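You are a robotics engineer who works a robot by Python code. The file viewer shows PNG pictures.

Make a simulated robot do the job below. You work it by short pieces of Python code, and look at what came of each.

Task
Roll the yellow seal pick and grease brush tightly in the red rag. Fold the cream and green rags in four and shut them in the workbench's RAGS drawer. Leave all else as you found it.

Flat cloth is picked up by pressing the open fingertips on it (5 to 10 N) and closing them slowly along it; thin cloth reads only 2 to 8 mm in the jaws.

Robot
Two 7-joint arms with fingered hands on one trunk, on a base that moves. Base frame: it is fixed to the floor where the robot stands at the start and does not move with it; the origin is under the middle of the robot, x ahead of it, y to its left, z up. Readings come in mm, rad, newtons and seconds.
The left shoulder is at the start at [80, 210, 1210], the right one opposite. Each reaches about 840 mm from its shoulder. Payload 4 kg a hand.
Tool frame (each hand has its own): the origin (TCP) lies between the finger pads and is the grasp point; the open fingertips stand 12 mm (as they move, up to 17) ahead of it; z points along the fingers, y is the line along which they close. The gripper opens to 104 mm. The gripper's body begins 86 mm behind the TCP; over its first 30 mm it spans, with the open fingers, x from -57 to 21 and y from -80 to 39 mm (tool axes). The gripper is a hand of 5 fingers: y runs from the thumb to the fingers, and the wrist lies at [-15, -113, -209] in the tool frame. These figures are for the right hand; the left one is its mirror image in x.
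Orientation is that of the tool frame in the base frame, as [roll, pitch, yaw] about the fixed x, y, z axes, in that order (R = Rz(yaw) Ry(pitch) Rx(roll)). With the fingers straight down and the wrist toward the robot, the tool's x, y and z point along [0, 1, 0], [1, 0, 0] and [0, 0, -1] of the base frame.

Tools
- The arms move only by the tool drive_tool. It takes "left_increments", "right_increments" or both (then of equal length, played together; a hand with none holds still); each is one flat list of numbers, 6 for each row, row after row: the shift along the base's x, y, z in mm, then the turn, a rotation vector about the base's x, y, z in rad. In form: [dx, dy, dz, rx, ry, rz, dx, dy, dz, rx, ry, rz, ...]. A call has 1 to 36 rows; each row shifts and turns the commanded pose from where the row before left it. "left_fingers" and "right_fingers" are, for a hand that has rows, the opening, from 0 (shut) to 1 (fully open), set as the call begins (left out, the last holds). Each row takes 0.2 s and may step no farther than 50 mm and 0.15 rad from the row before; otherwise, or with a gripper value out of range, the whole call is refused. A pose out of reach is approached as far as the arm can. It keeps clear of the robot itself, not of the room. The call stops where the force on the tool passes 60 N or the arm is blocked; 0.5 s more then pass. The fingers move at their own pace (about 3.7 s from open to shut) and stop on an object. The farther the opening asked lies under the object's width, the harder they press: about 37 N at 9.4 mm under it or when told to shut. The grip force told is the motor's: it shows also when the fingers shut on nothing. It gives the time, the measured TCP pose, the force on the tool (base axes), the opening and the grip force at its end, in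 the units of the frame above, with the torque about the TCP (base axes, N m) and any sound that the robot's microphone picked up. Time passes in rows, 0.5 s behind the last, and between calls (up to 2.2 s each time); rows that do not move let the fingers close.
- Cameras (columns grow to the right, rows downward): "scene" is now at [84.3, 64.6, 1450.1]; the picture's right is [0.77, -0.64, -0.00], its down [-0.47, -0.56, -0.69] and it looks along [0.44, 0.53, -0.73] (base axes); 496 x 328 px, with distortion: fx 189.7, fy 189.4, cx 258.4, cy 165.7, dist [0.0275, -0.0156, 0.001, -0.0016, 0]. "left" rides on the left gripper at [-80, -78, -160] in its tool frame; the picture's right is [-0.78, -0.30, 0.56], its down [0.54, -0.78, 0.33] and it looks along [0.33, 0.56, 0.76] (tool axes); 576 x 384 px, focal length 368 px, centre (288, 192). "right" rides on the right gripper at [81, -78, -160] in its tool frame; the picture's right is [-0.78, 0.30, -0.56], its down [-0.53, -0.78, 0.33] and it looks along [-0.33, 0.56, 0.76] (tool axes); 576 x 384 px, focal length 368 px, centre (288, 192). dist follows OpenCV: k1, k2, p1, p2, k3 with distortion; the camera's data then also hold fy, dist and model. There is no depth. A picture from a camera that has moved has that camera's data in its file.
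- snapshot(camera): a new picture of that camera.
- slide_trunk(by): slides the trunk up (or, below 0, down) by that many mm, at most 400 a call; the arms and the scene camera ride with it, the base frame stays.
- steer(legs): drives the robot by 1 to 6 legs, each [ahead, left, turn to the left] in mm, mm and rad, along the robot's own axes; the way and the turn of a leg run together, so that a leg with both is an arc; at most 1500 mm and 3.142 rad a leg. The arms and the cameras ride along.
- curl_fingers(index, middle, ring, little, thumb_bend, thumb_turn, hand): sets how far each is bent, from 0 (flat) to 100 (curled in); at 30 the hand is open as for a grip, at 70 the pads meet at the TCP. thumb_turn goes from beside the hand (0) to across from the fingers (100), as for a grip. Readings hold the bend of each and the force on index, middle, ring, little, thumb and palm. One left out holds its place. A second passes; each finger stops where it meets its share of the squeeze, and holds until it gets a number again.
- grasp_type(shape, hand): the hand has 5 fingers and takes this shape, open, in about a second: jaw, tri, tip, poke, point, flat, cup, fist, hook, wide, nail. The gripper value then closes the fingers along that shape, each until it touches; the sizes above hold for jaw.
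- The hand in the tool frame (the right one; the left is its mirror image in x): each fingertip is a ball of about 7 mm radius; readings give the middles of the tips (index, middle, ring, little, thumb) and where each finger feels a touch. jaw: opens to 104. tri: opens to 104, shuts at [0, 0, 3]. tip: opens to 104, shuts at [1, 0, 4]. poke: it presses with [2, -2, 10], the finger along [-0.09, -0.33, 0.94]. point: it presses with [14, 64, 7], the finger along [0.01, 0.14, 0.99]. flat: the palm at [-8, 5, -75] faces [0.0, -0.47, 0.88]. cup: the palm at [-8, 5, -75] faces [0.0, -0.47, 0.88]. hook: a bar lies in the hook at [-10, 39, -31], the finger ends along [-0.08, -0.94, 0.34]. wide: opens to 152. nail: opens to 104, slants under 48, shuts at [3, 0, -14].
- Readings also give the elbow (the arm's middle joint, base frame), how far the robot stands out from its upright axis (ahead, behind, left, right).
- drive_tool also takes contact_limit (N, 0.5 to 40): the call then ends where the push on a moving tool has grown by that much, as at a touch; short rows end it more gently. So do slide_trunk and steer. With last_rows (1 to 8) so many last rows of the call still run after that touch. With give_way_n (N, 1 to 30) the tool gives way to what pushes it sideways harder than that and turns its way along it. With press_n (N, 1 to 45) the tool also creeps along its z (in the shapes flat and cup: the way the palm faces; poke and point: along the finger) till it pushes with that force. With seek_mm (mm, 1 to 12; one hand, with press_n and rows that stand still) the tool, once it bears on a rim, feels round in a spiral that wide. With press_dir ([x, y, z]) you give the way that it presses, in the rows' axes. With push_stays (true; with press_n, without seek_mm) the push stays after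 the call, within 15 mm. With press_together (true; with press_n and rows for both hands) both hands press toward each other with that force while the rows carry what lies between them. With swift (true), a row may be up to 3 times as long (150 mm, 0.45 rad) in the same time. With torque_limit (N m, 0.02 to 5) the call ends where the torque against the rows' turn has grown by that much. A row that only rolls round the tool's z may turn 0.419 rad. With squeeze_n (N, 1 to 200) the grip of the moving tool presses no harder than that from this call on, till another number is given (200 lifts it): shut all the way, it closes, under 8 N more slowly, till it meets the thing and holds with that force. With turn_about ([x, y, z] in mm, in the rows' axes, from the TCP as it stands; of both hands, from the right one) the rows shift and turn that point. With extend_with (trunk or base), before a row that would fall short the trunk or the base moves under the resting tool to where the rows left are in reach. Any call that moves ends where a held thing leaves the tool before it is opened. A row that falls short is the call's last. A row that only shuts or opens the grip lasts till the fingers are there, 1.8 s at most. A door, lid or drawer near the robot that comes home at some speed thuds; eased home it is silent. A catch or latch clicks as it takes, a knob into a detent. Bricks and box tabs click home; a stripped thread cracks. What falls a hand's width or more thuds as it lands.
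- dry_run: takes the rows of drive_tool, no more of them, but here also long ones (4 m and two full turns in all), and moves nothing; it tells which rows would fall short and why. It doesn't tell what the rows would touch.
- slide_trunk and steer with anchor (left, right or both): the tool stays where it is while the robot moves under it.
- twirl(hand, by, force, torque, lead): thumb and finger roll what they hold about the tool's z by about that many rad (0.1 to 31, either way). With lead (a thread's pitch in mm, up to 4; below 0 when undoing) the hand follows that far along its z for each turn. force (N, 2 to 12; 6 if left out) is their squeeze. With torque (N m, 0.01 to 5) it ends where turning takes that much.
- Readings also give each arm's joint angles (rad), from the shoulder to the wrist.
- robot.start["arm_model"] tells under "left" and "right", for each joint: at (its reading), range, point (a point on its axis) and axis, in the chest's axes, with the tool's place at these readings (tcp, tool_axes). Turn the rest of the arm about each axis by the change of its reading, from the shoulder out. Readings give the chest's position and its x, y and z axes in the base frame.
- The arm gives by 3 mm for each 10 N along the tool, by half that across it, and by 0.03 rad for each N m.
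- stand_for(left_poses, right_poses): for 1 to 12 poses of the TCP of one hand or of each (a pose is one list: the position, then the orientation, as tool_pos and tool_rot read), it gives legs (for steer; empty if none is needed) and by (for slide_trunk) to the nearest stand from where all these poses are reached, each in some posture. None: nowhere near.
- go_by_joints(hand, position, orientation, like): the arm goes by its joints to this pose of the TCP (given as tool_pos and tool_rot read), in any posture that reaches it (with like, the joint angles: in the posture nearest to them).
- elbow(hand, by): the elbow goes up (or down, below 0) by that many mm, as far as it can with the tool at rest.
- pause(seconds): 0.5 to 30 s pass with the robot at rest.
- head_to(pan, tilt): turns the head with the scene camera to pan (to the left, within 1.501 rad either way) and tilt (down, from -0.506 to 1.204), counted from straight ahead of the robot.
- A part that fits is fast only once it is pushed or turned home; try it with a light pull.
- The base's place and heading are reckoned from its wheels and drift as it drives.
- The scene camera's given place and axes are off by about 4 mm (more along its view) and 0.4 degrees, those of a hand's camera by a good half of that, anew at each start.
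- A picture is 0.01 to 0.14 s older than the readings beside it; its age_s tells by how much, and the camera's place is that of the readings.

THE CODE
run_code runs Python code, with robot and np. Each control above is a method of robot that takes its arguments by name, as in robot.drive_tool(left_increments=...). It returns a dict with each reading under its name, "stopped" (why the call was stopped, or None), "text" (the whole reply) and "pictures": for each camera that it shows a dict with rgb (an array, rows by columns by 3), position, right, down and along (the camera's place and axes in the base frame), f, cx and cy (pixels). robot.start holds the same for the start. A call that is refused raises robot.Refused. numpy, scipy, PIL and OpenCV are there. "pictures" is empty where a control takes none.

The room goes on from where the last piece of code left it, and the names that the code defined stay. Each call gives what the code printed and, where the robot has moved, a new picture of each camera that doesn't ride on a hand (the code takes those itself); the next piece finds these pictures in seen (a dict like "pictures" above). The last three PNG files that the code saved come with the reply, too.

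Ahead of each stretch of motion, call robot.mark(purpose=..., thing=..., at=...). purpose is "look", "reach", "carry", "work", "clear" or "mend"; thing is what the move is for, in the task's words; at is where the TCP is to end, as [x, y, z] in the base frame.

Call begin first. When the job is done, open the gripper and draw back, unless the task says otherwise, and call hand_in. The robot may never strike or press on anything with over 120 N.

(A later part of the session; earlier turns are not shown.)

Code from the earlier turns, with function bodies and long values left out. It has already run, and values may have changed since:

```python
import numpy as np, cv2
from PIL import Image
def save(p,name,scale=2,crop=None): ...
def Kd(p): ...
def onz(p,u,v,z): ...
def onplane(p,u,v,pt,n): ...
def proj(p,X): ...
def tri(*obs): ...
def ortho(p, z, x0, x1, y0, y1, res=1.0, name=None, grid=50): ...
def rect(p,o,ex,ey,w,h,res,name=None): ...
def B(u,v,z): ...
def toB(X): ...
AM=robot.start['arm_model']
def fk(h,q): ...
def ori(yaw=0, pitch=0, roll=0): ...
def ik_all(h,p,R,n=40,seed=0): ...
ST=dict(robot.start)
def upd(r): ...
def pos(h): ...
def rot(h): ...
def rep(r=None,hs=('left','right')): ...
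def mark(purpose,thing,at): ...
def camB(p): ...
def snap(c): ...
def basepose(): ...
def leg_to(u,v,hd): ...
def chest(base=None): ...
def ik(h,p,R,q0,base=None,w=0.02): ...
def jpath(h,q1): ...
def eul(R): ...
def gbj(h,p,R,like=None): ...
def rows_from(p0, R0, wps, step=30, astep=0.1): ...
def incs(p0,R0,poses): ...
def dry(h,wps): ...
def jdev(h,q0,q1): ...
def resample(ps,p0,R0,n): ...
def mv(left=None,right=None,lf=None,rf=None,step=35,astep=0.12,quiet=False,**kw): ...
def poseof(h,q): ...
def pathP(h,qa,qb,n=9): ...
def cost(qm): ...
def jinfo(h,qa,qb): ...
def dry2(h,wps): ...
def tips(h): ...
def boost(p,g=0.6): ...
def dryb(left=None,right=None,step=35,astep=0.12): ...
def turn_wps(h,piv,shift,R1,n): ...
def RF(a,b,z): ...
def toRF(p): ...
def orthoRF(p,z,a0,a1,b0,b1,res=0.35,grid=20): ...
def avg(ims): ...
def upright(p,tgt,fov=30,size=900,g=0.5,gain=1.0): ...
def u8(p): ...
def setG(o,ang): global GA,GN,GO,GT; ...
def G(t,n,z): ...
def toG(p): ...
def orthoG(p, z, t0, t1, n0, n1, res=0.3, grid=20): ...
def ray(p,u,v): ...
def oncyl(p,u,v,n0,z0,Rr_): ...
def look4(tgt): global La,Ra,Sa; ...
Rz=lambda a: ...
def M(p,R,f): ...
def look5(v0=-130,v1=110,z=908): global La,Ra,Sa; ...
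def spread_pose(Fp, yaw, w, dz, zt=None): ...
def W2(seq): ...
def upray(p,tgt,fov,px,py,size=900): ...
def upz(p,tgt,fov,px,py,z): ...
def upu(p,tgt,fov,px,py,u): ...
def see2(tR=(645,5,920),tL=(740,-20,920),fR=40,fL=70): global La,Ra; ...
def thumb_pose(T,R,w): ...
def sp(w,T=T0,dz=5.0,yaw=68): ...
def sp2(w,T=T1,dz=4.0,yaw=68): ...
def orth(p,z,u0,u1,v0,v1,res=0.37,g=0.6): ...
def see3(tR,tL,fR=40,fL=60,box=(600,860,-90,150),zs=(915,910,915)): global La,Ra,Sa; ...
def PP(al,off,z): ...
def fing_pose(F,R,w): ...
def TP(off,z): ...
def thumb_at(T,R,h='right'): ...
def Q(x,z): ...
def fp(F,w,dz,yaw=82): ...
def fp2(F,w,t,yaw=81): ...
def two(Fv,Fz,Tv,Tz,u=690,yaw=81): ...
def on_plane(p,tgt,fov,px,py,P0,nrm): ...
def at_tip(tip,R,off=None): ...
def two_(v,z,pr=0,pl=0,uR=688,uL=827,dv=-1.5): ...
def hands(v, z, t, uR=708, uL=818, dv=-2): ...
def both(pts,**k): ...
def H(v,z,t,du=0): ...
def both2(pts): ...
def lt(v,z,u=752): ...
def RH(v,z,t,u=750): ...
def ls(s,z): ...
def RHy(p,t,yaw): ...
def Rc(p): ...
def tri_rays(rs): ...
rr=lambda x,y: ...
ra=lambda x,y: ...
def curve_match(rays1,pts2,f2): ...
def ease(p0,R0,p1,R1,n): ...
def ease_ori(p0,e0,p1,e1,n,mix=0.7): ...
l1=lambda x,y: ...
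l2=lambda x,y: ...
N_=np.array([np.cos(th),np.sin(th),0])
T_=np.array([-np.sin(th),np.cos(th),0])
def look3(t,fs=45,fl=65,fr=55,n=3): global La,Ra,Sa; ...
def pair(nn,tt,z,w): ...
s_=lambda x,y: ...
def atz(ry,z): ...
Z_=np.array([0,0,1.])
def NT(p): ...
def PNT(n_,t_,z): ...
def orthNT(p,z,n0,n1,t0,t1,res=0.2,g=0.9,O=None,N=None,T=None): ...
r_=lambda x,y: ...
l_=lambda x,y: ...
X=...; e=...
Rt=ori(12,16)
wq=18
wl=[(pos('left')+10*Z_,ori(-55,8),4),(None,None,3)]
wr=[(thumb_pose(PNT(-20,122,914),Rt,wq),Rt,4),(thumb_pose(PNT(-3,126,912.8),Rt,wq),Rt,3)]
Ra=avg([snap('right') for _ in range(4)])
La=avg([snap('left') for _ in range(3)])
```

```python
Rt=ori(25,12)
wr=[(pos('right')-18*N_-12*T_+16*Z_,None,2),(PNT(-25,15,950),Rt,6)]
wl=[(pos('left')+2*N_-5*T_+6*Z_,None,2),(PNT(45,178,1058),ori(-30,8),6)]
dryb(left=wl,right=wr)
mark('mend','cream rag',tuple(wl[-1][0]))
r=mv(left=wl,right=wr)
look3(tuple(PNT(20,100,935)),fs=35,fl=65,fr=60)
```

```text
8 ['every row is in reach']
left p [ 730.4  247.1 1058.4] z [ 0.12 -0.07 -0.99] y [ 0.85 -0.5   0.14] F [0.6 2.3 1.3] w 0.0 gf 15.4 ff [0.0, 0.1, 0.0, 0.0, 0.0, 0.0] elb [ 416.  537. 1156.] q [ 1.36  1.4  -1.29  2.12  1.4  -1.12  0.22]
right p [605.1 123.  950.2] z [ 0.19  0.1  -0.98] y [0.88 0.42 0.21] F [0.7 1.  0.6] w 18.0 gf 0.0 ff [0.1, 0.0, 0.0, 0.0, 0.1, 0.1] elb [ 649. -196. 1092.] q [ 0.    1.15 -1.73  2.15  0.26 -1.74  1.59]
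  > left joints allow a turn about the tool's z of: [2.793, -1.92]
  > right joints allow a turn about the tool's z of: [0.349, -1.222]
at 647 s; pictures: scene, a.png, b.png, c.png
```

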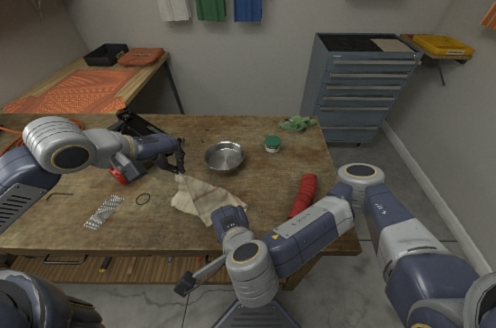

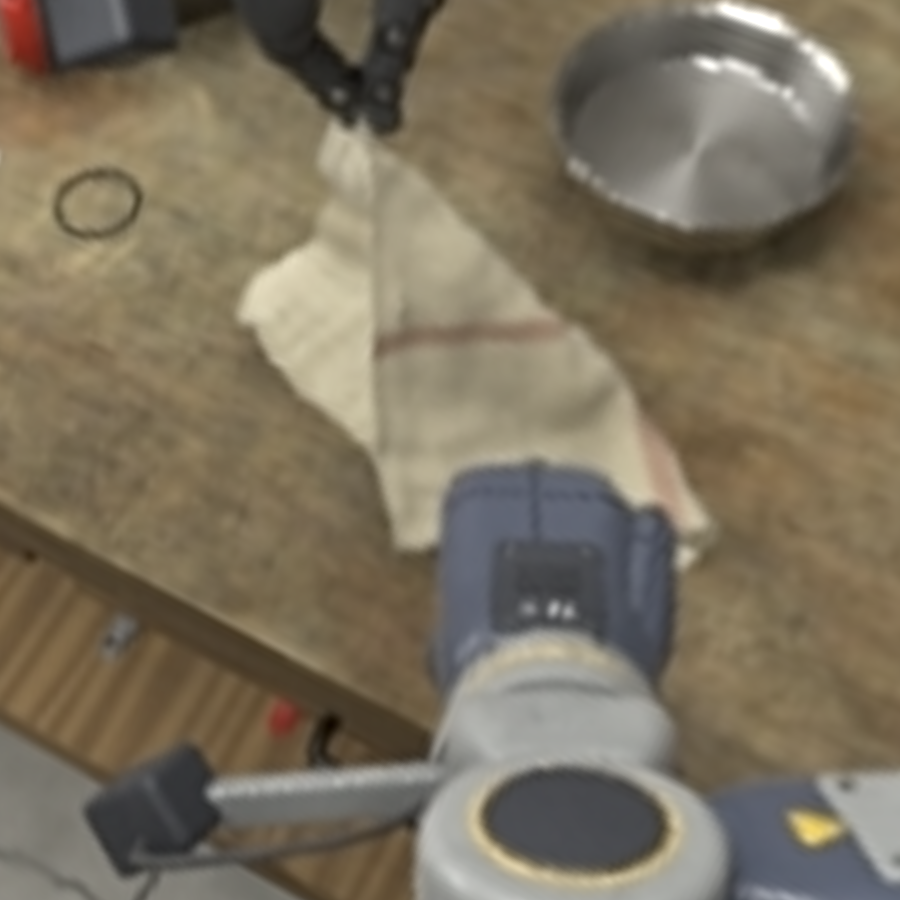

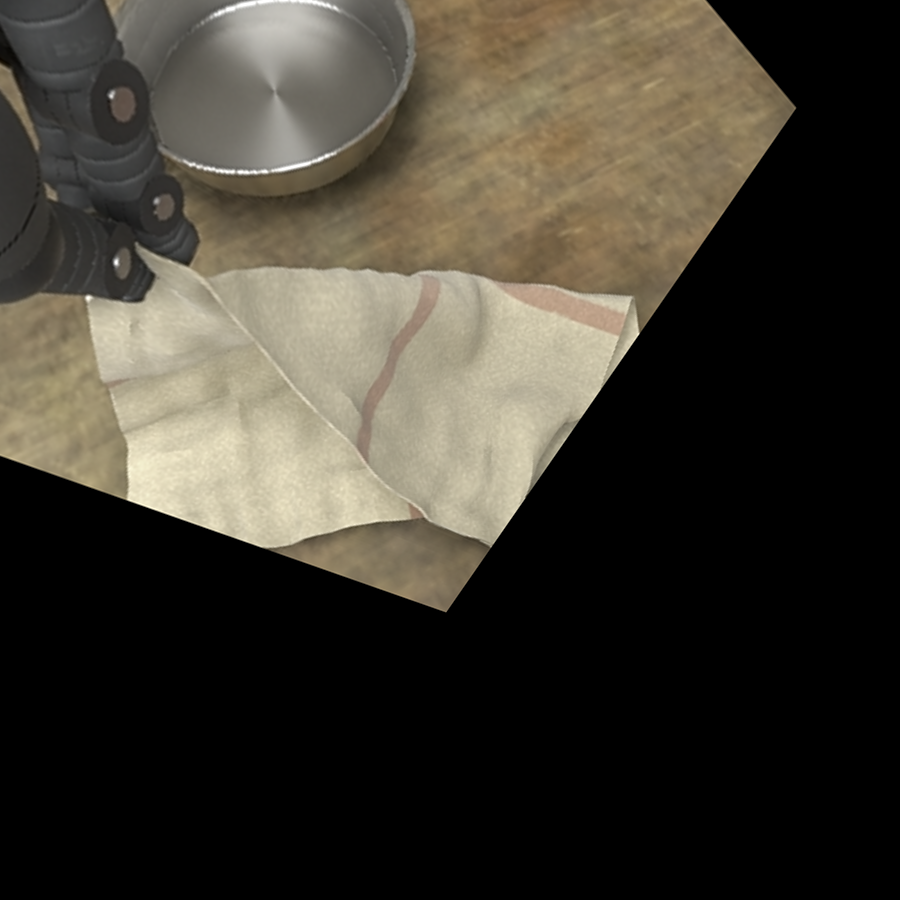

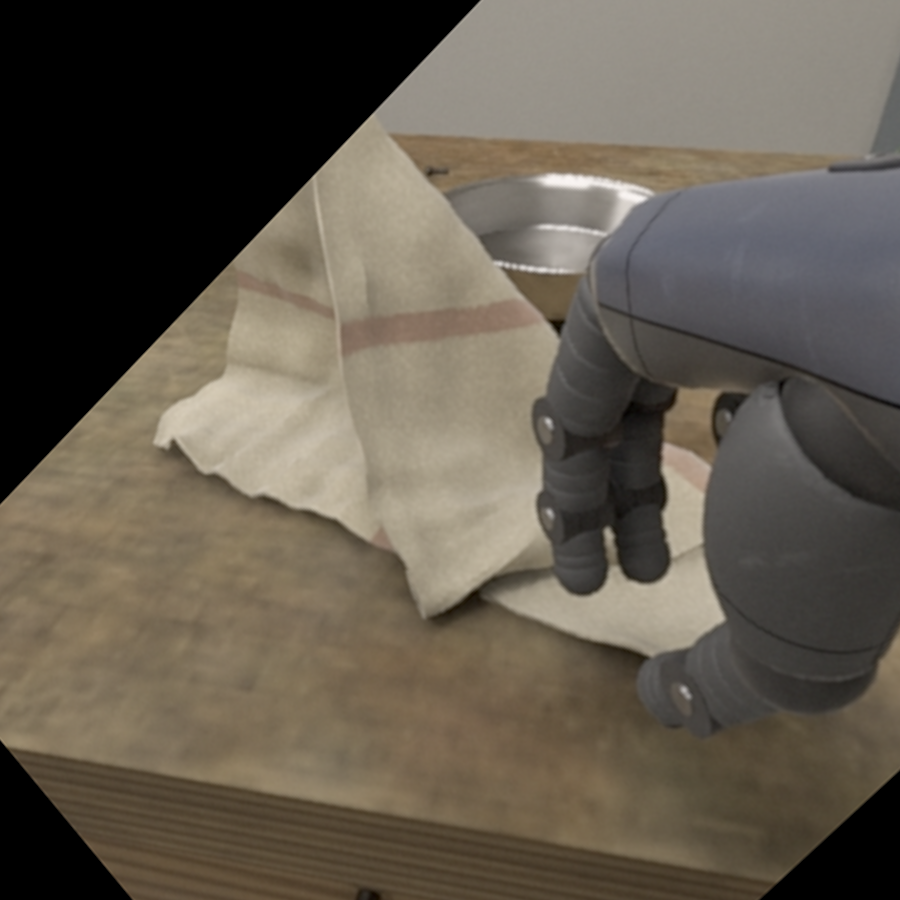

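```python
r=mv(left=[(PNT(42,168,1100),ori(-30,8),5)])
look3(tuple(PNT(10,105,935)),fs=35,fl=65,fr=45)
```

```text
left p [ 723.6  238.9 1100.2] z [ 0.12 -0.07 -0.99] y [ 0.86 -0.49  0.14] F [-0.6  1.  -0.5] w 0.0 gf 15.3 ff [0.1, 0.1, 0.1, 0.0, 0.0, 0.0] elb [ 429.  539. 1185.] q [ 1.32  1.52 -1.16  2.12  1.52 -1.19  0.29]
  > left joints allow a turn about the tool's z of: [2.269, -0.698]
at 648 s; pictures: scene, a.png, b.png, c.png
```

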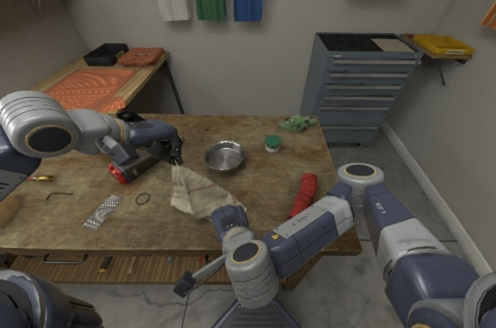

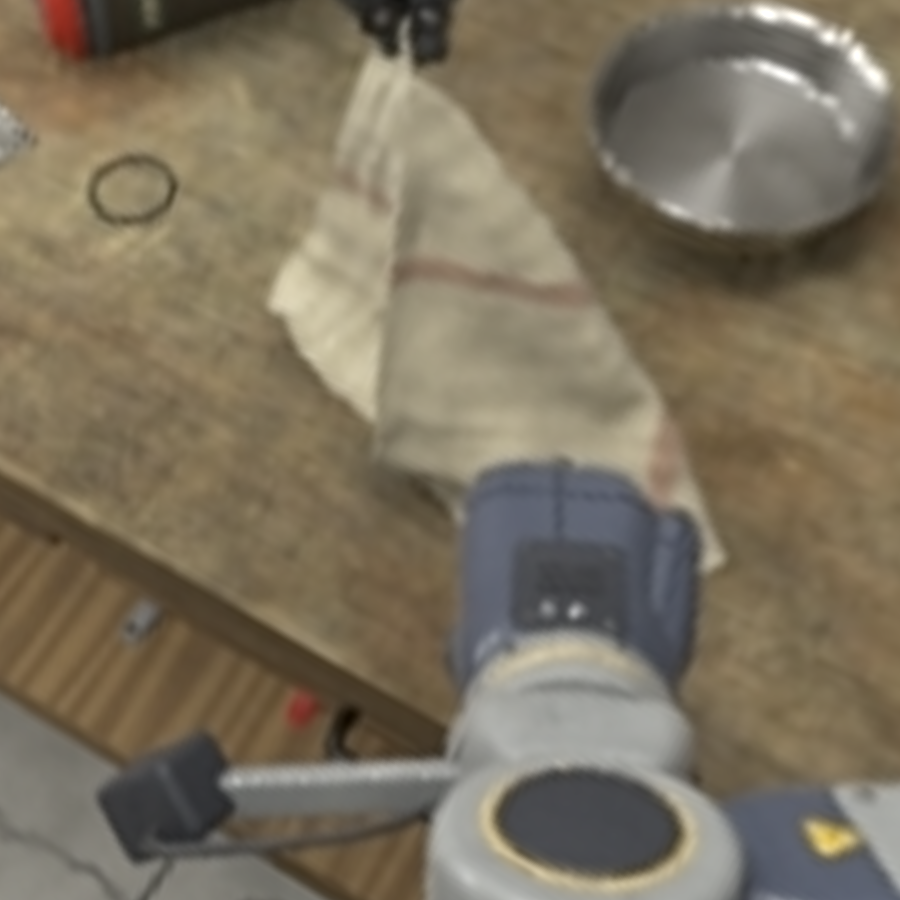

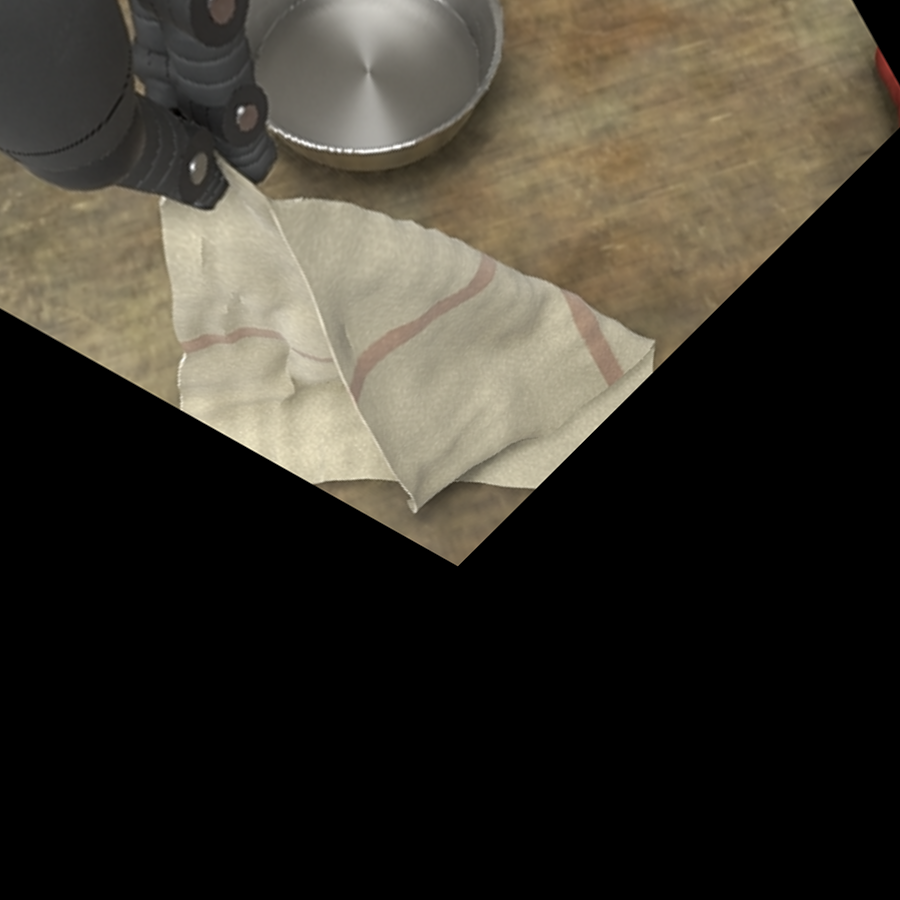

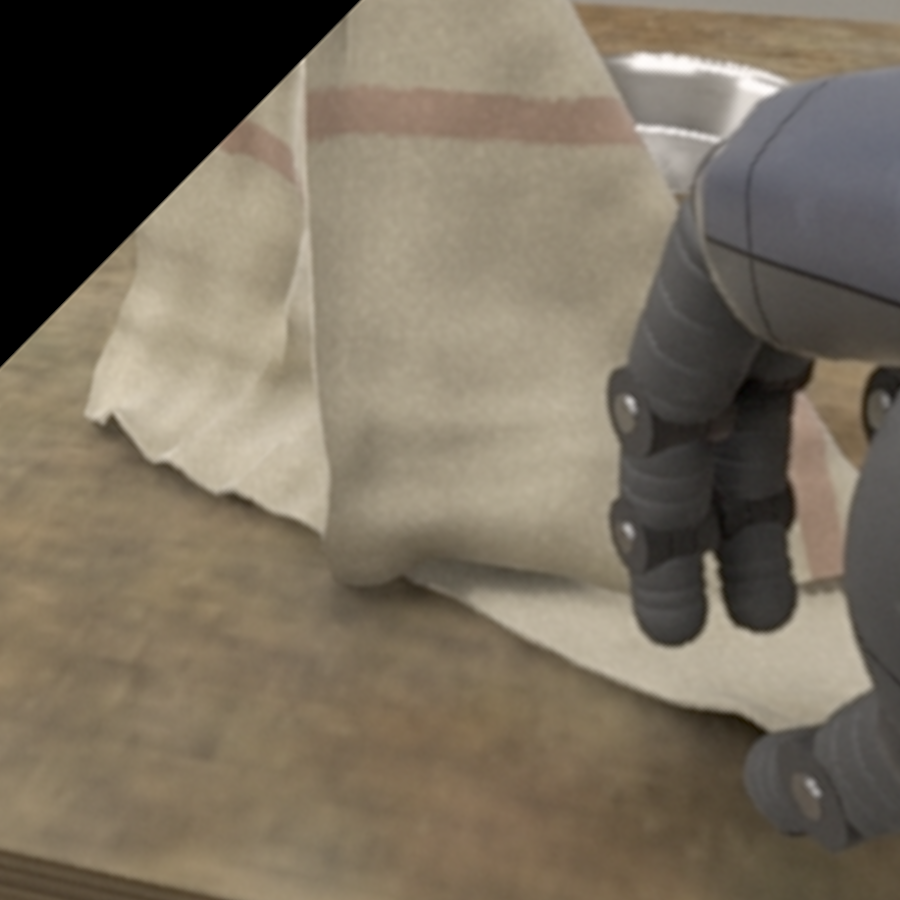

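```python
r=mv(left=[(PNT(40,160,1128),ori(-30,8),4)])
look3(tuple(PNT(15,110,940)),fs=35,fl=55,fr=45)
```

```text
left p [ 719.4  233.  1127.3] z [ 0.11 -0.06 -0.99] y [ 0.86 -0.5   0.13] F [-0.6  0.7 -0.9] w 0.0 gf 14.9 ff [0.0, 0.0, 0.1, 0.0, 0.0, 0.1] elb [ 439.  538. 1205.] q [ 1.29  1.59 -1.07  2.1   1.6  -1.25  0.33]
  > left joints allow a turn about the tool's z of: [2.094, -0.349]
at 650 s; pictures: scene, a.png, b.png, c.png
```

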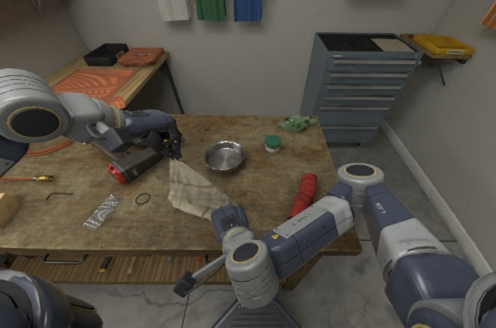

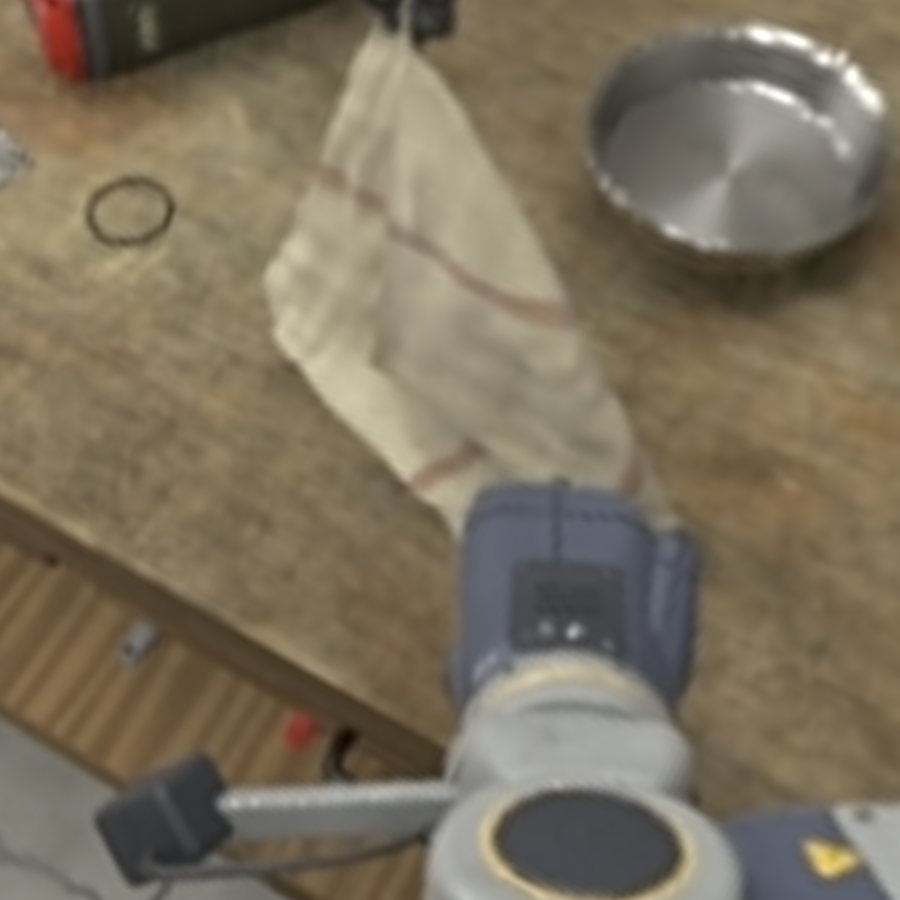

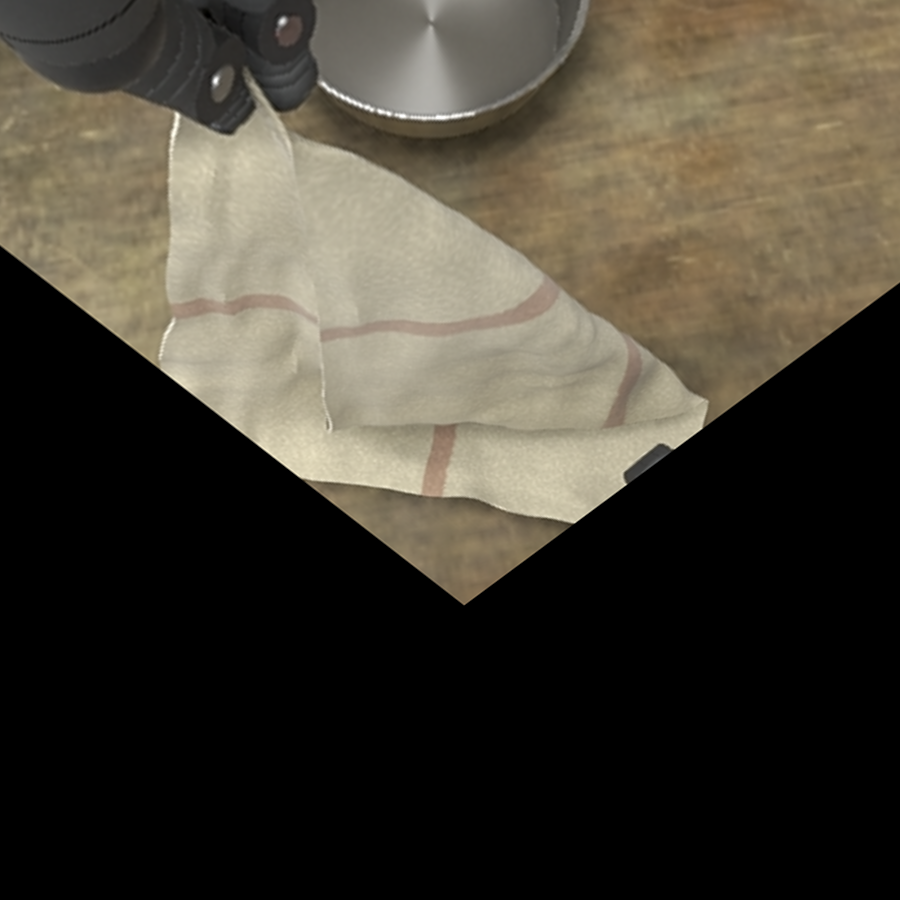

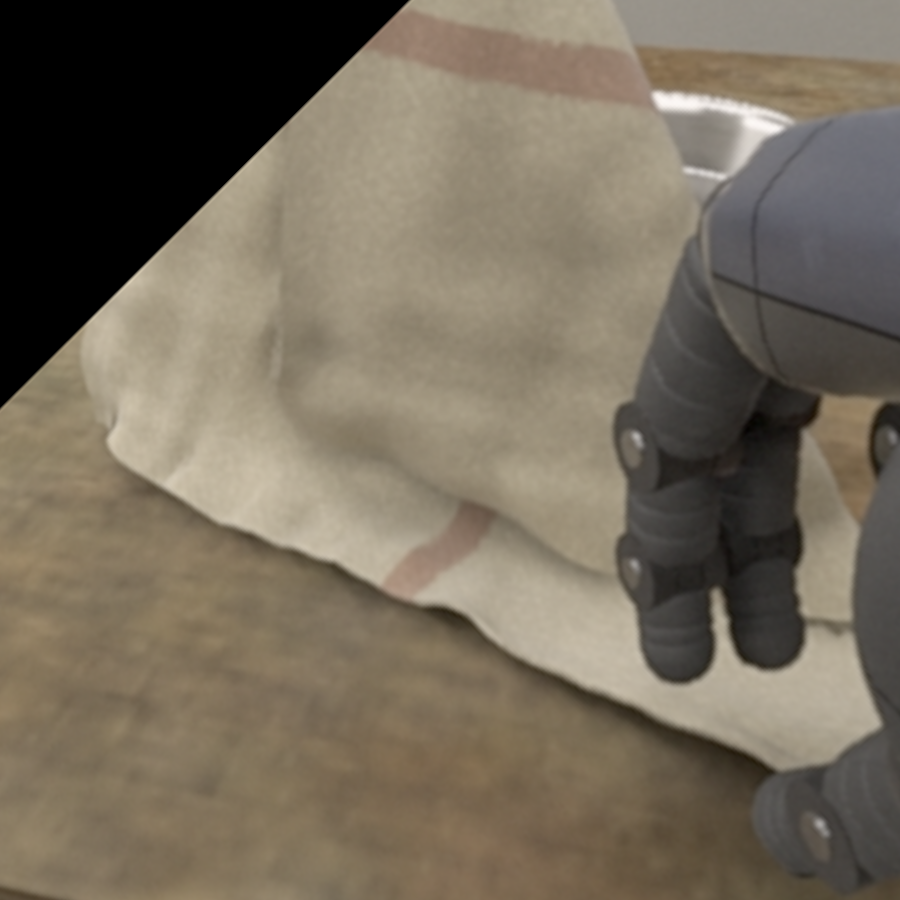

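```python
print(AM['left']['range'], ST['trunk travel left (down, up)'])
for dz in (0,110):
  q=np.array(ST['left_joint angles']); print('trunk',dz)
  for s in np.linspace(0,1,6):
    yaw=-30+140*s; pit=np.interp(yaw,[-30,10,50,110],[8,-10,-24,-30]); P=pos('left')+s*(np.array([745,135,1245])-pos('left')); P[2]-=dz*min(1,3*s)
    q,i=ik('left',P,ori(yaw,pit),q); print(round(yaw),q.round(2),i)
```

```text
[[-1.8675, 1.8675], [-1.15192, 2.16421], [-2.56563, 2.56563], [0.03491, 2.56563], [-2.86234, 2.86234], [-2.00713, 2.00713], [-3.00197, 3.00197]] [-586.0, 254.0]
trunk 0
-30 [ 1.29  1.57 -1.07  2.09  1.59 -1.25  0.32] {'err': 0.0, 'rerr': 0.0, 'marg': 0.47, 'elb': array([ 439.,  537., 1199.]), 'wr': array([ 604.,  317., 1319.])}
-2 [ 1.01  1.88 -1.09  1.96  1.57 -1.57  0.99] {'err': 0.0, 'rerr': 0.0, 'marg': 0.29, 'elb': array([ 512.,  498., 1291.]), 'wr': array([ 629.,  232., 1368.])}
26 [ 0.78  2.01 -1.18  1.7   1.7  -1.83  1.44] {'err': 0.0, 'rerr': 0.0, 'marg': 0.15, 'elb': array([ 556.,  450., 1331.]), 'wr': array([ 675.,  184., 1406.])}
54 [ 0.66  2.09 -1.26  1.49  1.87 -1.95  1.86] {'err': 0.0, 'rerr': 0.0, 'marg': 0.06, 'elb': array([ 569.,  421., 1354.]), 'wr': array([ 713.,  169., 1435.])}
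82 [ 0.59  2.16 -1.3   1.38  2.01 -2.01  2.35] {'err': 0.5, 'rerr': 0.013, 'marg': 0.0, 'elb': array([ 572.,  400., 1373.]), 'wr': array([ 723.,  154., 1459.])}
110 [ 0.57  2.16 -1.24  1.33  2.09 -2.01  2.89] {'err': 2.8, 'rerr': 0.081, 'marg': 0.0, 'elb': array([ 577.,  395., 1372.]), 'wr': array([ 718.,  152., 1479.])}
trunk 110
-30 [ 1.29  1.57 -1.07  2.09  1.59 -1.25  0.32] {'err': 0.0, 'rerr': 0.0, 'marg': 0.47, 'elb': array([ 439.,  537., 1199.]), 'wr': array([ 604.,  317., 1319.])}
-2 [ 1.01  1.74 -1.26  2.07  1.38 -1.48  1.05] {'err': 0.0, 'rerr': 0.0, 'marg': 0.43, 'elb': array([ 515.,  506., 1253.]), 'wr': array([ 629.,  232., 1302.])}
26 [ 0.78  1.81 -1.4   1.89  1.48 -1.65  1.56] {'err': 0.0, 'rerr': 0.0, 'marg': 0.35, 'elb': array([ 567.,  464., 1278.]), 'wr': array([ 675.,  184., 1296.])}
54 [ 0.69  1.9  -1.43  1.7   1.72 -1.75  1.97] {'err': 0.0, 'rerr': 0.0, 'marg': 0.26, 'elb': array([ 582.,  439., 1305.]), 'wr': array([ 713.,  169., 1325.])}
82 [ 0.61  1.98 -1.44  1.6   1.88 -1.81  2.45] {'err': 0.0, 'rerr': 0.0, 'marg': 0.19, 'elb': array([ 589.,  419., 1326.]), 'wr': array([ 724.,  151., 1349.])}
110 [ 0.56  2.05 -1.45  1.53  2.02 -1.81  2.95] {'err': 0.0, 'rerr': 0.0, 'marg': 0.05, 'elb': array([ 591.,  402., 1345.]), 'wr': array([ 729.,  136., 1373.])}
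at 650 s; pictures: none, as the robot has not moved
```

```python
mark('mend','cream rag',(745,135,1243))
upd(robot.slide_trunk(by=110)); rep()
n=21; pl0=pos('left'); wl=[]
for k in range(1,n+1):
    x=k/n; s=0.5*x+0.5*x*x*(3-2*x); yaw=-30+132*s; pit=np.interp(yaw,[-30,10,50,110],[8,-10,-24,-30])
    wl.append((pl0+s*(np.array([745,135,1243])-pl0),ori(yaw,pit),1))
wr=ease_ori(pos('right'),(25,12,0),(705,-45,1068),(-10,0,65),14)+[(None,None,7)]
dryb(left=wl,right=wr)
```

```text
left p [ 720.1  233.2 1236.6] z [ 0.11 -0.06 -0.99] y [ 0.86 -0.5   0.13] F [ 0.   0.9 -0.2] w 0.0 gf 15.1 ff [0.0, 0.1, 0.1, 0.0, 0.0, 0.0] elb [ 438.  538. 1316.] q [ 1.29  1.59 -1.08  2.1   1.6  -1.24  0.33]
right p [ 604.7  123.  1059.9] z [ 0.19  0.09 -0.98] y [0.88 0.42 0.21] F [0.4 1.3 0.9] w 18.0 gf 0.1 ff [0.1, 0.0, 0.0, 0.0, 0.0, 0.0] elb [ 650. -195. 1201.] q [ 0.    1.15 -1.73  2.15  0.27 -1.75  1.59]
21 ['every row is in reach']
at 652 s; pictures: scene
```

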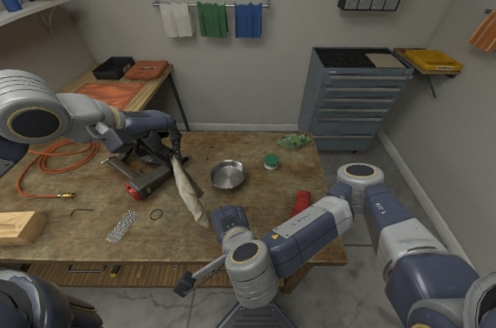

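```python
r=mv(left=wl,right=wr,rf=0.3)
upd(robot.pause(seconds=2))
look3((735,110,1070),fs=40,fl=70,fr=65,n=1)
```

```text
left p [ 744.4  134.7 1244.1] z [ 0.1  -0.47 -0.88] y [-0.19  0.86 -0.48] F [-0.1  2.4  0.3] w 0.0 gf 15.3 ff [0.1, 0.1, 0.0, 0.0, 0.0, 0.0] elb [ 618.  401. 1401.] q [ 0.5   1.86 -1.27  1.53  1.83 -2.01  2.88]
right p [ 705.5  -46.  1068.2] z [ 0.15  0.89 -0.42] y [ 0.99 -0.17 -0.  ] F [-0.7 -0.6 -0.9] w 29.8 gf 0.0 ff [0.0, 0.0, 0.0, 0.0, 0.0, 0.1] elb [ 359. -441. 1181.] q [ 1.57  1.05 -2.19  2.12  0.37 -0.19  1.75]
  > left joints allow a turn about the tool's z of: [0.175, -0.175]
  > right joints allow a turn about the tool's z of: [3.142, -6.283]
at 663 s; pictures: scene, a.png, b.png, c.png
```

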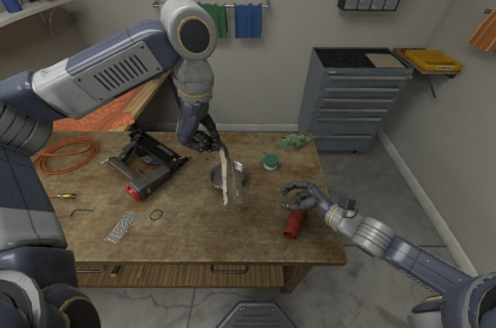

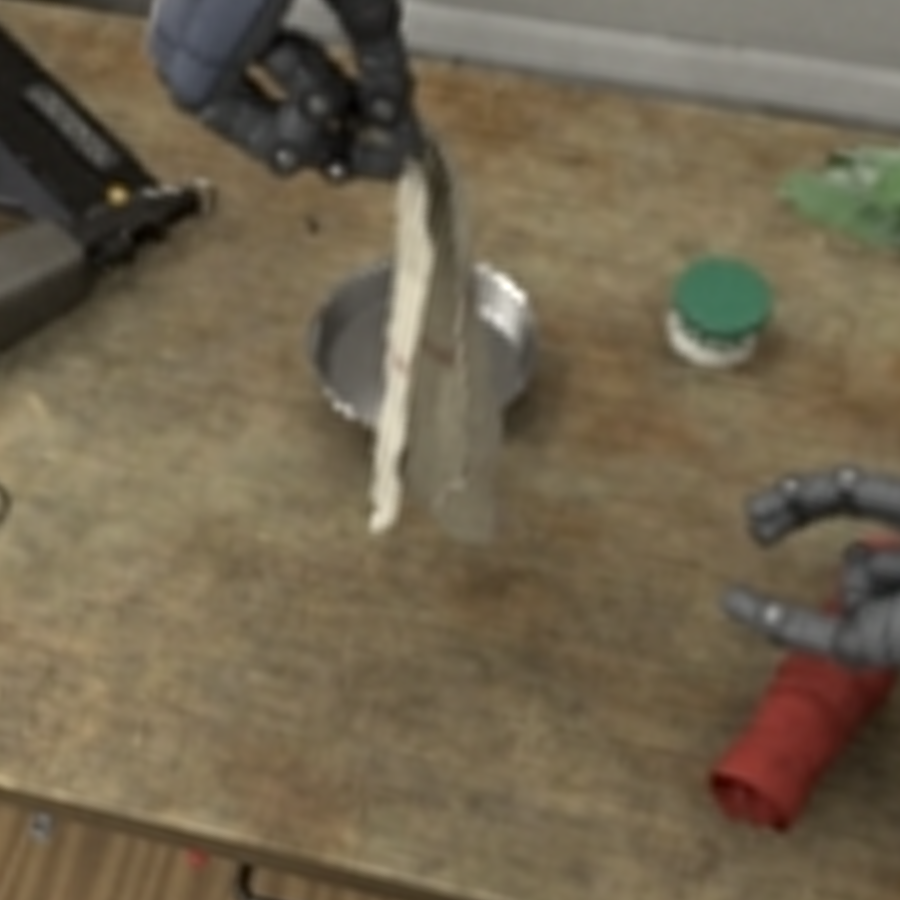

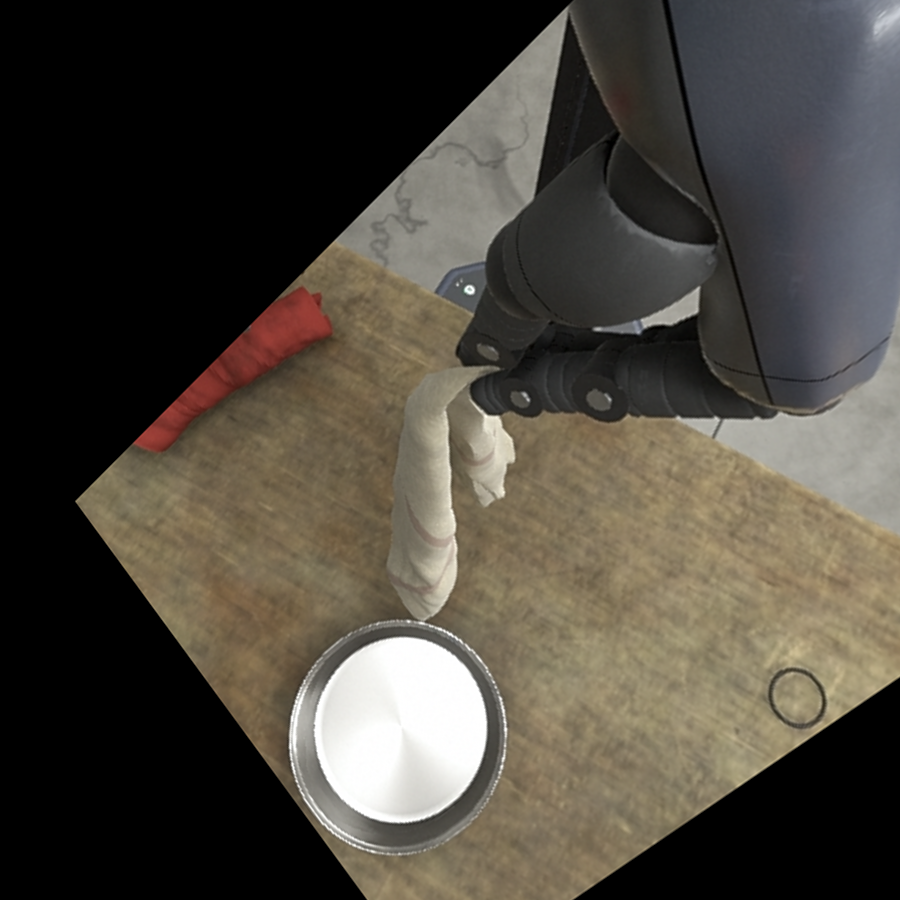

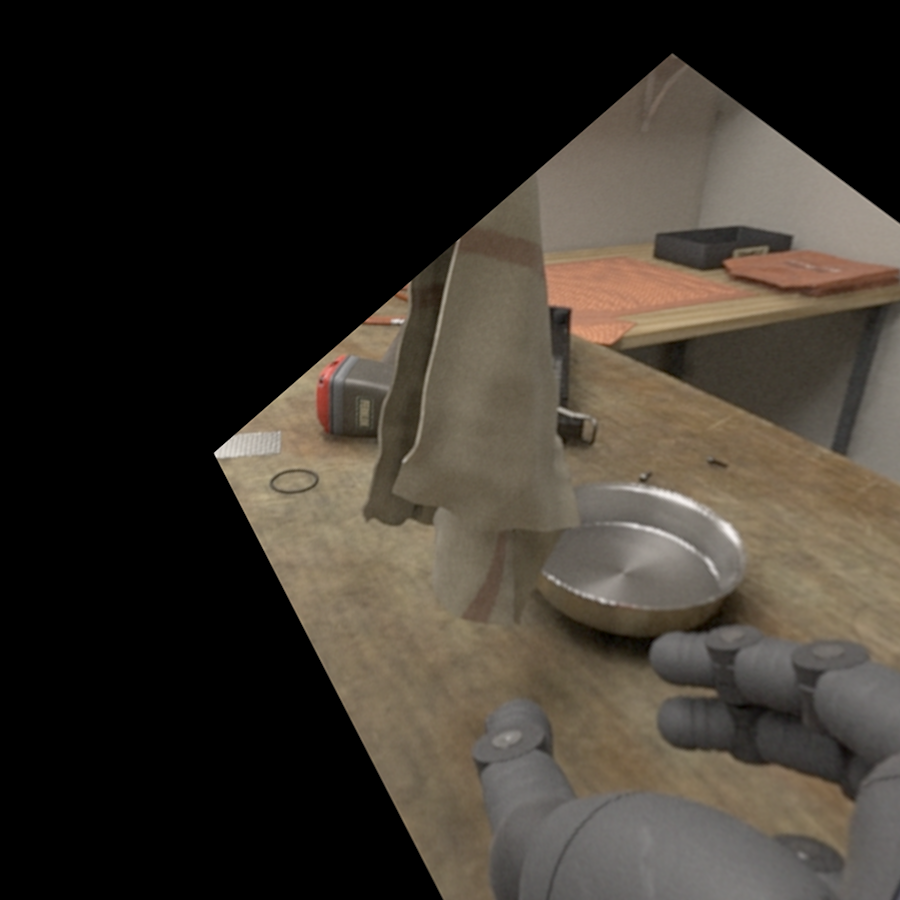

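```python
Ra=avg([snap('right') for _ in range(4)]); Sa=avg([snap('scene') for _ in range(8)]); RG1=Ra
Image.fromarray(upright(Ra,(720,110,1045),26,900,0.7,1.3)).save('a.png')
Image.fromarray(upright(Sa,(720,110,1045),18,900,0.9,1.5)).save('b.png')
q0=np.array(ST['right_joint angles'])
for psi in (20,35,50):
  for ro in (50,65,80):
    q,i=ik('right',(718,105,1040),ori(psi-90,0,ro),q0); print(psi,ro,q.round(2),i)
```

```text
20 50 [ 1.36 -0.49 -2.29  1.58 -1.36 -1.51  2.26] {'err': 0.0, 'rerr': 0.0, 'marg': 0.28, 'elb': array([ 333.,  -54., 1051.]), 'wr': array([ 519.,  154., 1163.])}
20 65 [ 1.27 -0.35 -2.29  1.55 -1.45 -1.43  2.59] {'err': 0.0, 'rerr': 0.001, 'marg': 0.28, 'elb': array([ 333.,  -96., 1035.]), 'wr': array([ 495.,  145., 1115.])}
20 80 [ 1.24 -0.26 -2.31  1.44 -1.61 -1.39  2.96] {'err': 0.0, 'rerr': 0.001, 'marg': 0.04, 'elb': array([ 339., -122., 1028.]), 'wr': array([ 483.,  140., 1062.])}
35 50 [ 1.29 -0.31 -2.24  1.77 -1.13 -1.36  2.06] {'err': 0.0, 'rerr': 0.0, 'marg': 0.32, 'elb': array([ 337., -104., 1032.]), 'wr': array([ 514.,  101., 1163.])}
35 65 [ 1.15 -0.12 -2.23  1.75 -1.21 -1.27  2.47] {'err': 0.0, 'rerr': 0.0, 'marg': 0.34, 'elb': array([ 351., -163., 1022.]), 'wr': array([ 492.,   86., 1115.])}
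35 80 [ 1.06  0.   -2.24  1.64 -1.4  -1.23  2.91] {'err': 0.0, 'rerr': 0.001, 'marg': 0.09, 'elb': array([ 367., -197., 1021.]), 'wr': array([ 482.,   78., 1062.])}
50 50 [ 1.27 -0.13 -2.2   1.92 -0.82 -1.22  1.86] {'err': 0.0, 'rerr': 0.0, 'marg': 0.37, 'elb': array([ 351., -156., 1022.]), 'wr': array([ 522.,   48., 1163.])}
50 65 [ 1.15  0.13 -2.23  1.89 -0.92 -1.09  2.38] {'err': 0.0, 'rerr': 0.0, 'marg': 0.33, 'elb': array([ 382., -231., 1025.]), 'wr': array([ 505.,   28., 1115.])}
50 80 [ 1.12  0.26 -2.33  1.78 -1.2  -1.02  2.92] {'err': 0.0, 'rerr': 0.001, 'marg': 0.08, 'elb': array([ 401., -266., 1034.]), 'wr': array([ 497.,   18., 1062.])}
at 663 s; pictures: a.png, b.png
```

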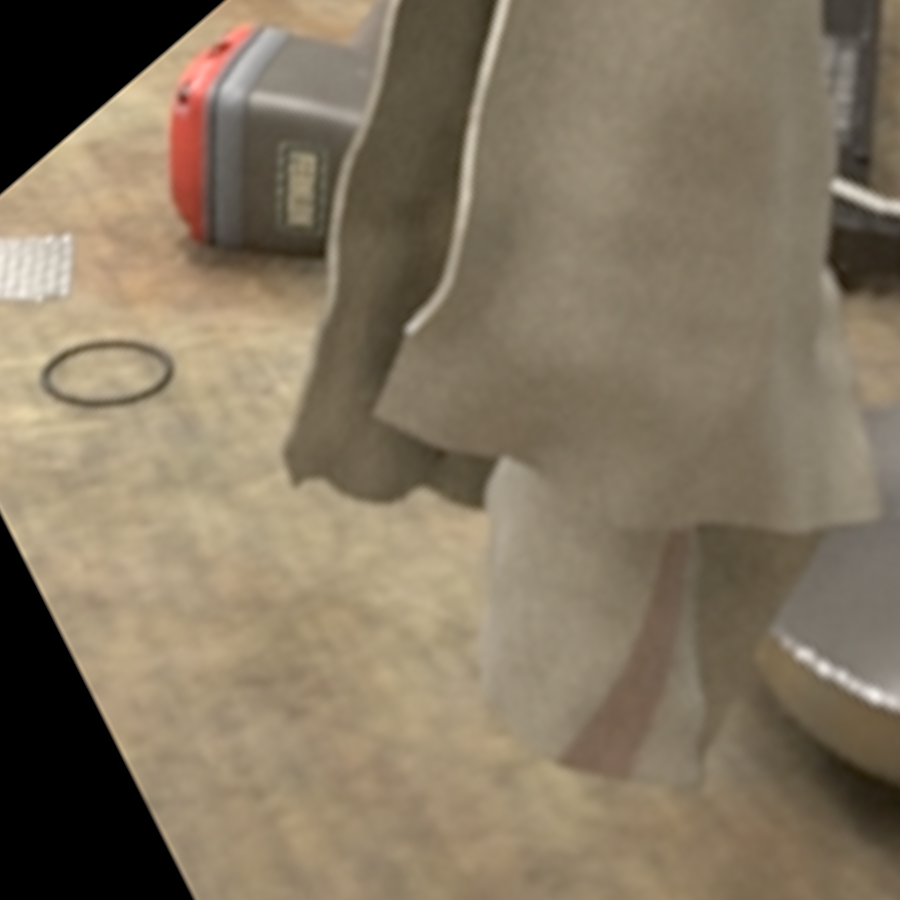

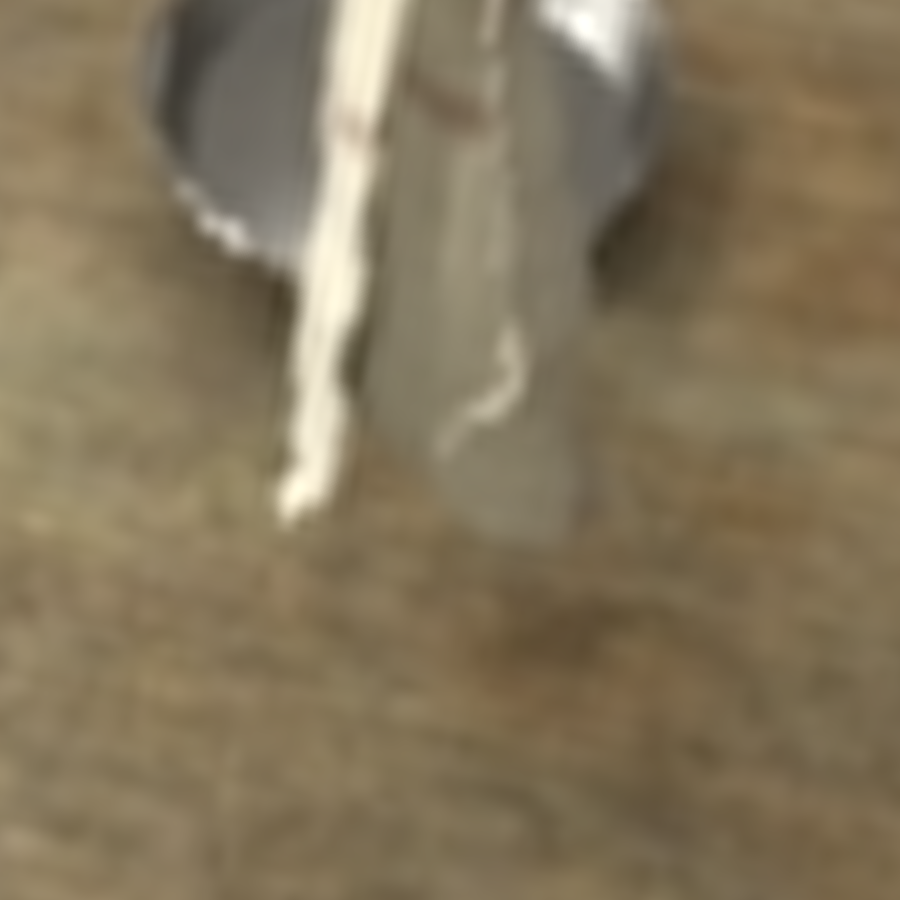

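```python
r_=lambda x,y: upray(RG1,(720,110,1045),26,x,y); s_=lambda x,y: upray(Sa,(720,110,1045),18,x,y)
for nm,a,b in (('D',(375,413),(442,455)),('kink',(408,332),(468,412)),('bend',(445,285),(515,385)),('up',(465,200),(508,325)),('B',(292,480),(285,518))):
    print(nm,tri_rays([r_(*a),s_(*b)]))
for psi in (40,50,60):
    Rp=ori(psi-90,0,60); P=np.array([725,100,1045.])
    print(psi); dryb(right=[(P-45*Rp[:,2],Rp,8),(P,Rp,3)])
```

```text
D (array([ 708.7,  109.4, 1056.4]), [2.2, 2.2])
kink (array([ 711.7,  104.4, 1072. ]), [1.3, 1.3])
bend (array([ 713.5,   95.1, 1083.5]), [0.8, 0.8])
up (array([ 718.6,   98.2, 1095.3]), [1.5, 1.5])
B (array([ 705. ,  143.6, 1024.8]), [1.4, 1.4])
40
11 ['every row is in reach']
50
11 ['every row is in reach']
60
11 ['every row is in reach']
at 663 s; pictures: scene
```

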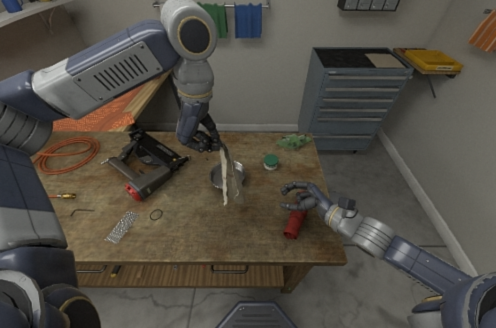

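```python
Rp=ori(-52,0,68); P=np.array([719,98,1067.])
mark('reach','cream rag',tuple(P))
pre=np.array([672,80,1082.])
r=mv(right=[((672,25,1080),ori(-35,0,66),4),(pre,Rp,4)],rf=0.2)
RG2=avg([snap('right') for _ in range(4)])
Image.fromarray(upright(RG2,(715,105,1065),32,900,0.7,1.3)).save('a.png'); print(RG2['position'],RG1['position']); print(tips('right').round(1)[[0,1,4]])
```

```text
right p [ 672.    80.8 1082.1] z [ 0.73  0.57 -0.38] y [ 0.61 -0.79 -0.  ] F [-0.5  0.  -1.9] w 20.2 gf 0.1 ff [0.0, 0.0, 0.0, 0.0, 0.0, 0.0] elb [ 393. -224. 1025.] q [ 0.87  0.12 -2.21  2.   -1.12 -1.52  2.52]
  > right joints allow a turn about the tool's z of: [2.793, -3.316]
[ 531.293   69.904 1216.8  ] [ 609.281 -141.103 1209.5  ]
[[ 687.8   71.8 1088.8]
 [ 682.7   67.9 1072. ]
 [ 663.3   96.1 1081.4]]
at 666 s; pictures: scene, a.png
```

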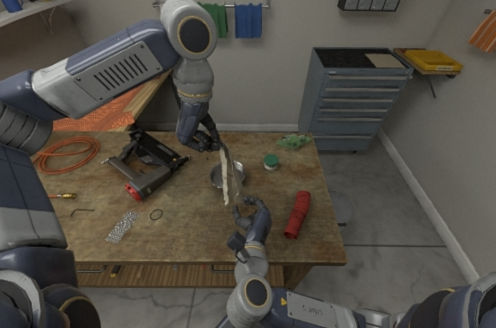

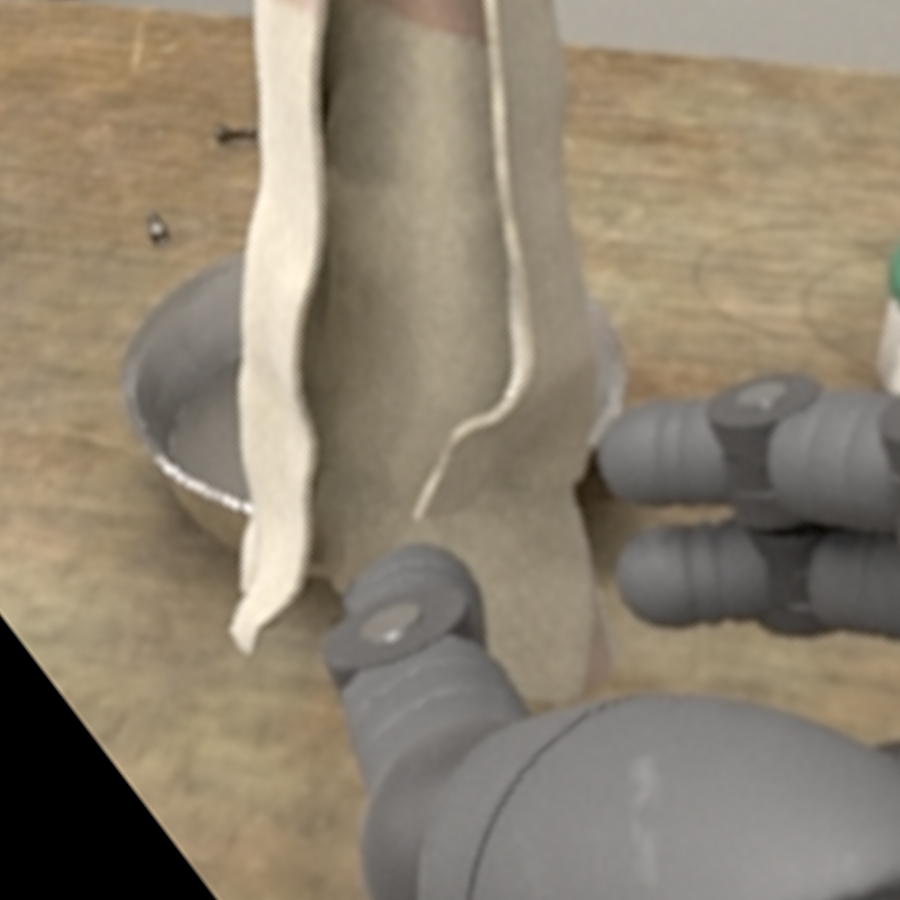

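```python
r2=lambda x,y: upray(RG2,(715,105,1065),32,x,y)
for nm,a,b in (('D',(375,413),(416,518)),('kink',(408,332),(456,433)),('bend',(445,285),(513,400)),('B',(292,480),(247,655))):
    print(nm,tri_rays([r_(*a),r2(*b)]))
for X,e in curve_match([r_(465,200),r_(478,110)],[(524,360),(518,280),(503,190),(495,80),(490,0)],r2): print(X,e)
print('bottom edge')
for X,e in curve_match([r_(430,442),r_(490,458)],[(416,518),(450,505),(490,490),(540,485),(580,485)],r2): print(X,e)
```

```text
D (array([ 706.9,  108.6, 1056.4]), [0.7, 0.7])
kink (array([ 710.1,  103.1, 1072.2]), [0.1, 0.1])
bend (array([ 711.6,   95.1, 1081.2]), [2.2, 2.2])
B (array([ 701. ,  136.3, 1028.5]), [0.5, 0.5])
[ 716.    95.3 1096. ] [0.0, 0.0]
[ 719.3   98.2 1108.2] [0.0, 0.0]
bottom edge
[ 717.2  110.9 1047.2] [0.6, 0.6]
[ 726.7  108.5 1042.5] [0.0, 0.0]
at 666 s; pictures: none, as the robot has not moved
```

```python
P=np.array([718,102.2,1063.])
r=mv(right=[(P+np.array([-32,0,6]),Rp,3),(P,Rp,4)])
Ra=avg([snap('right') for _ in range(3)])
Image.fromarray(upright(Ra,(718,105,1065),32,900,0.7,1.3)).save('a.png'); print(tips('right').round(1)[[0,1,4]])
```

```text
right p [ 718.2  101.8 1062.5] z [ 0.73  0.57 -0.38] y [ 0.61 -0.79 -0.  ] F [-1.8 -2.4 -2.2] w 20.2 gf 0.1 ff [0.0, 0.1, 0.1, 0.0, 0.1, 0.0] elb [ 355. -178. 1021.] q [ 0.96 -0.06 -2.05  1.84 -1.17 -1.24  2.45]
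  > right joints allow a turn about the tool's z of: [3.142, -3.665]
[[ 734.    92.8 1069.2]
 [ 729.    88.9 1052.4]
 [ 709.6  117.1 1061.8]]
at 668 s; pictures: scene, a.png
```

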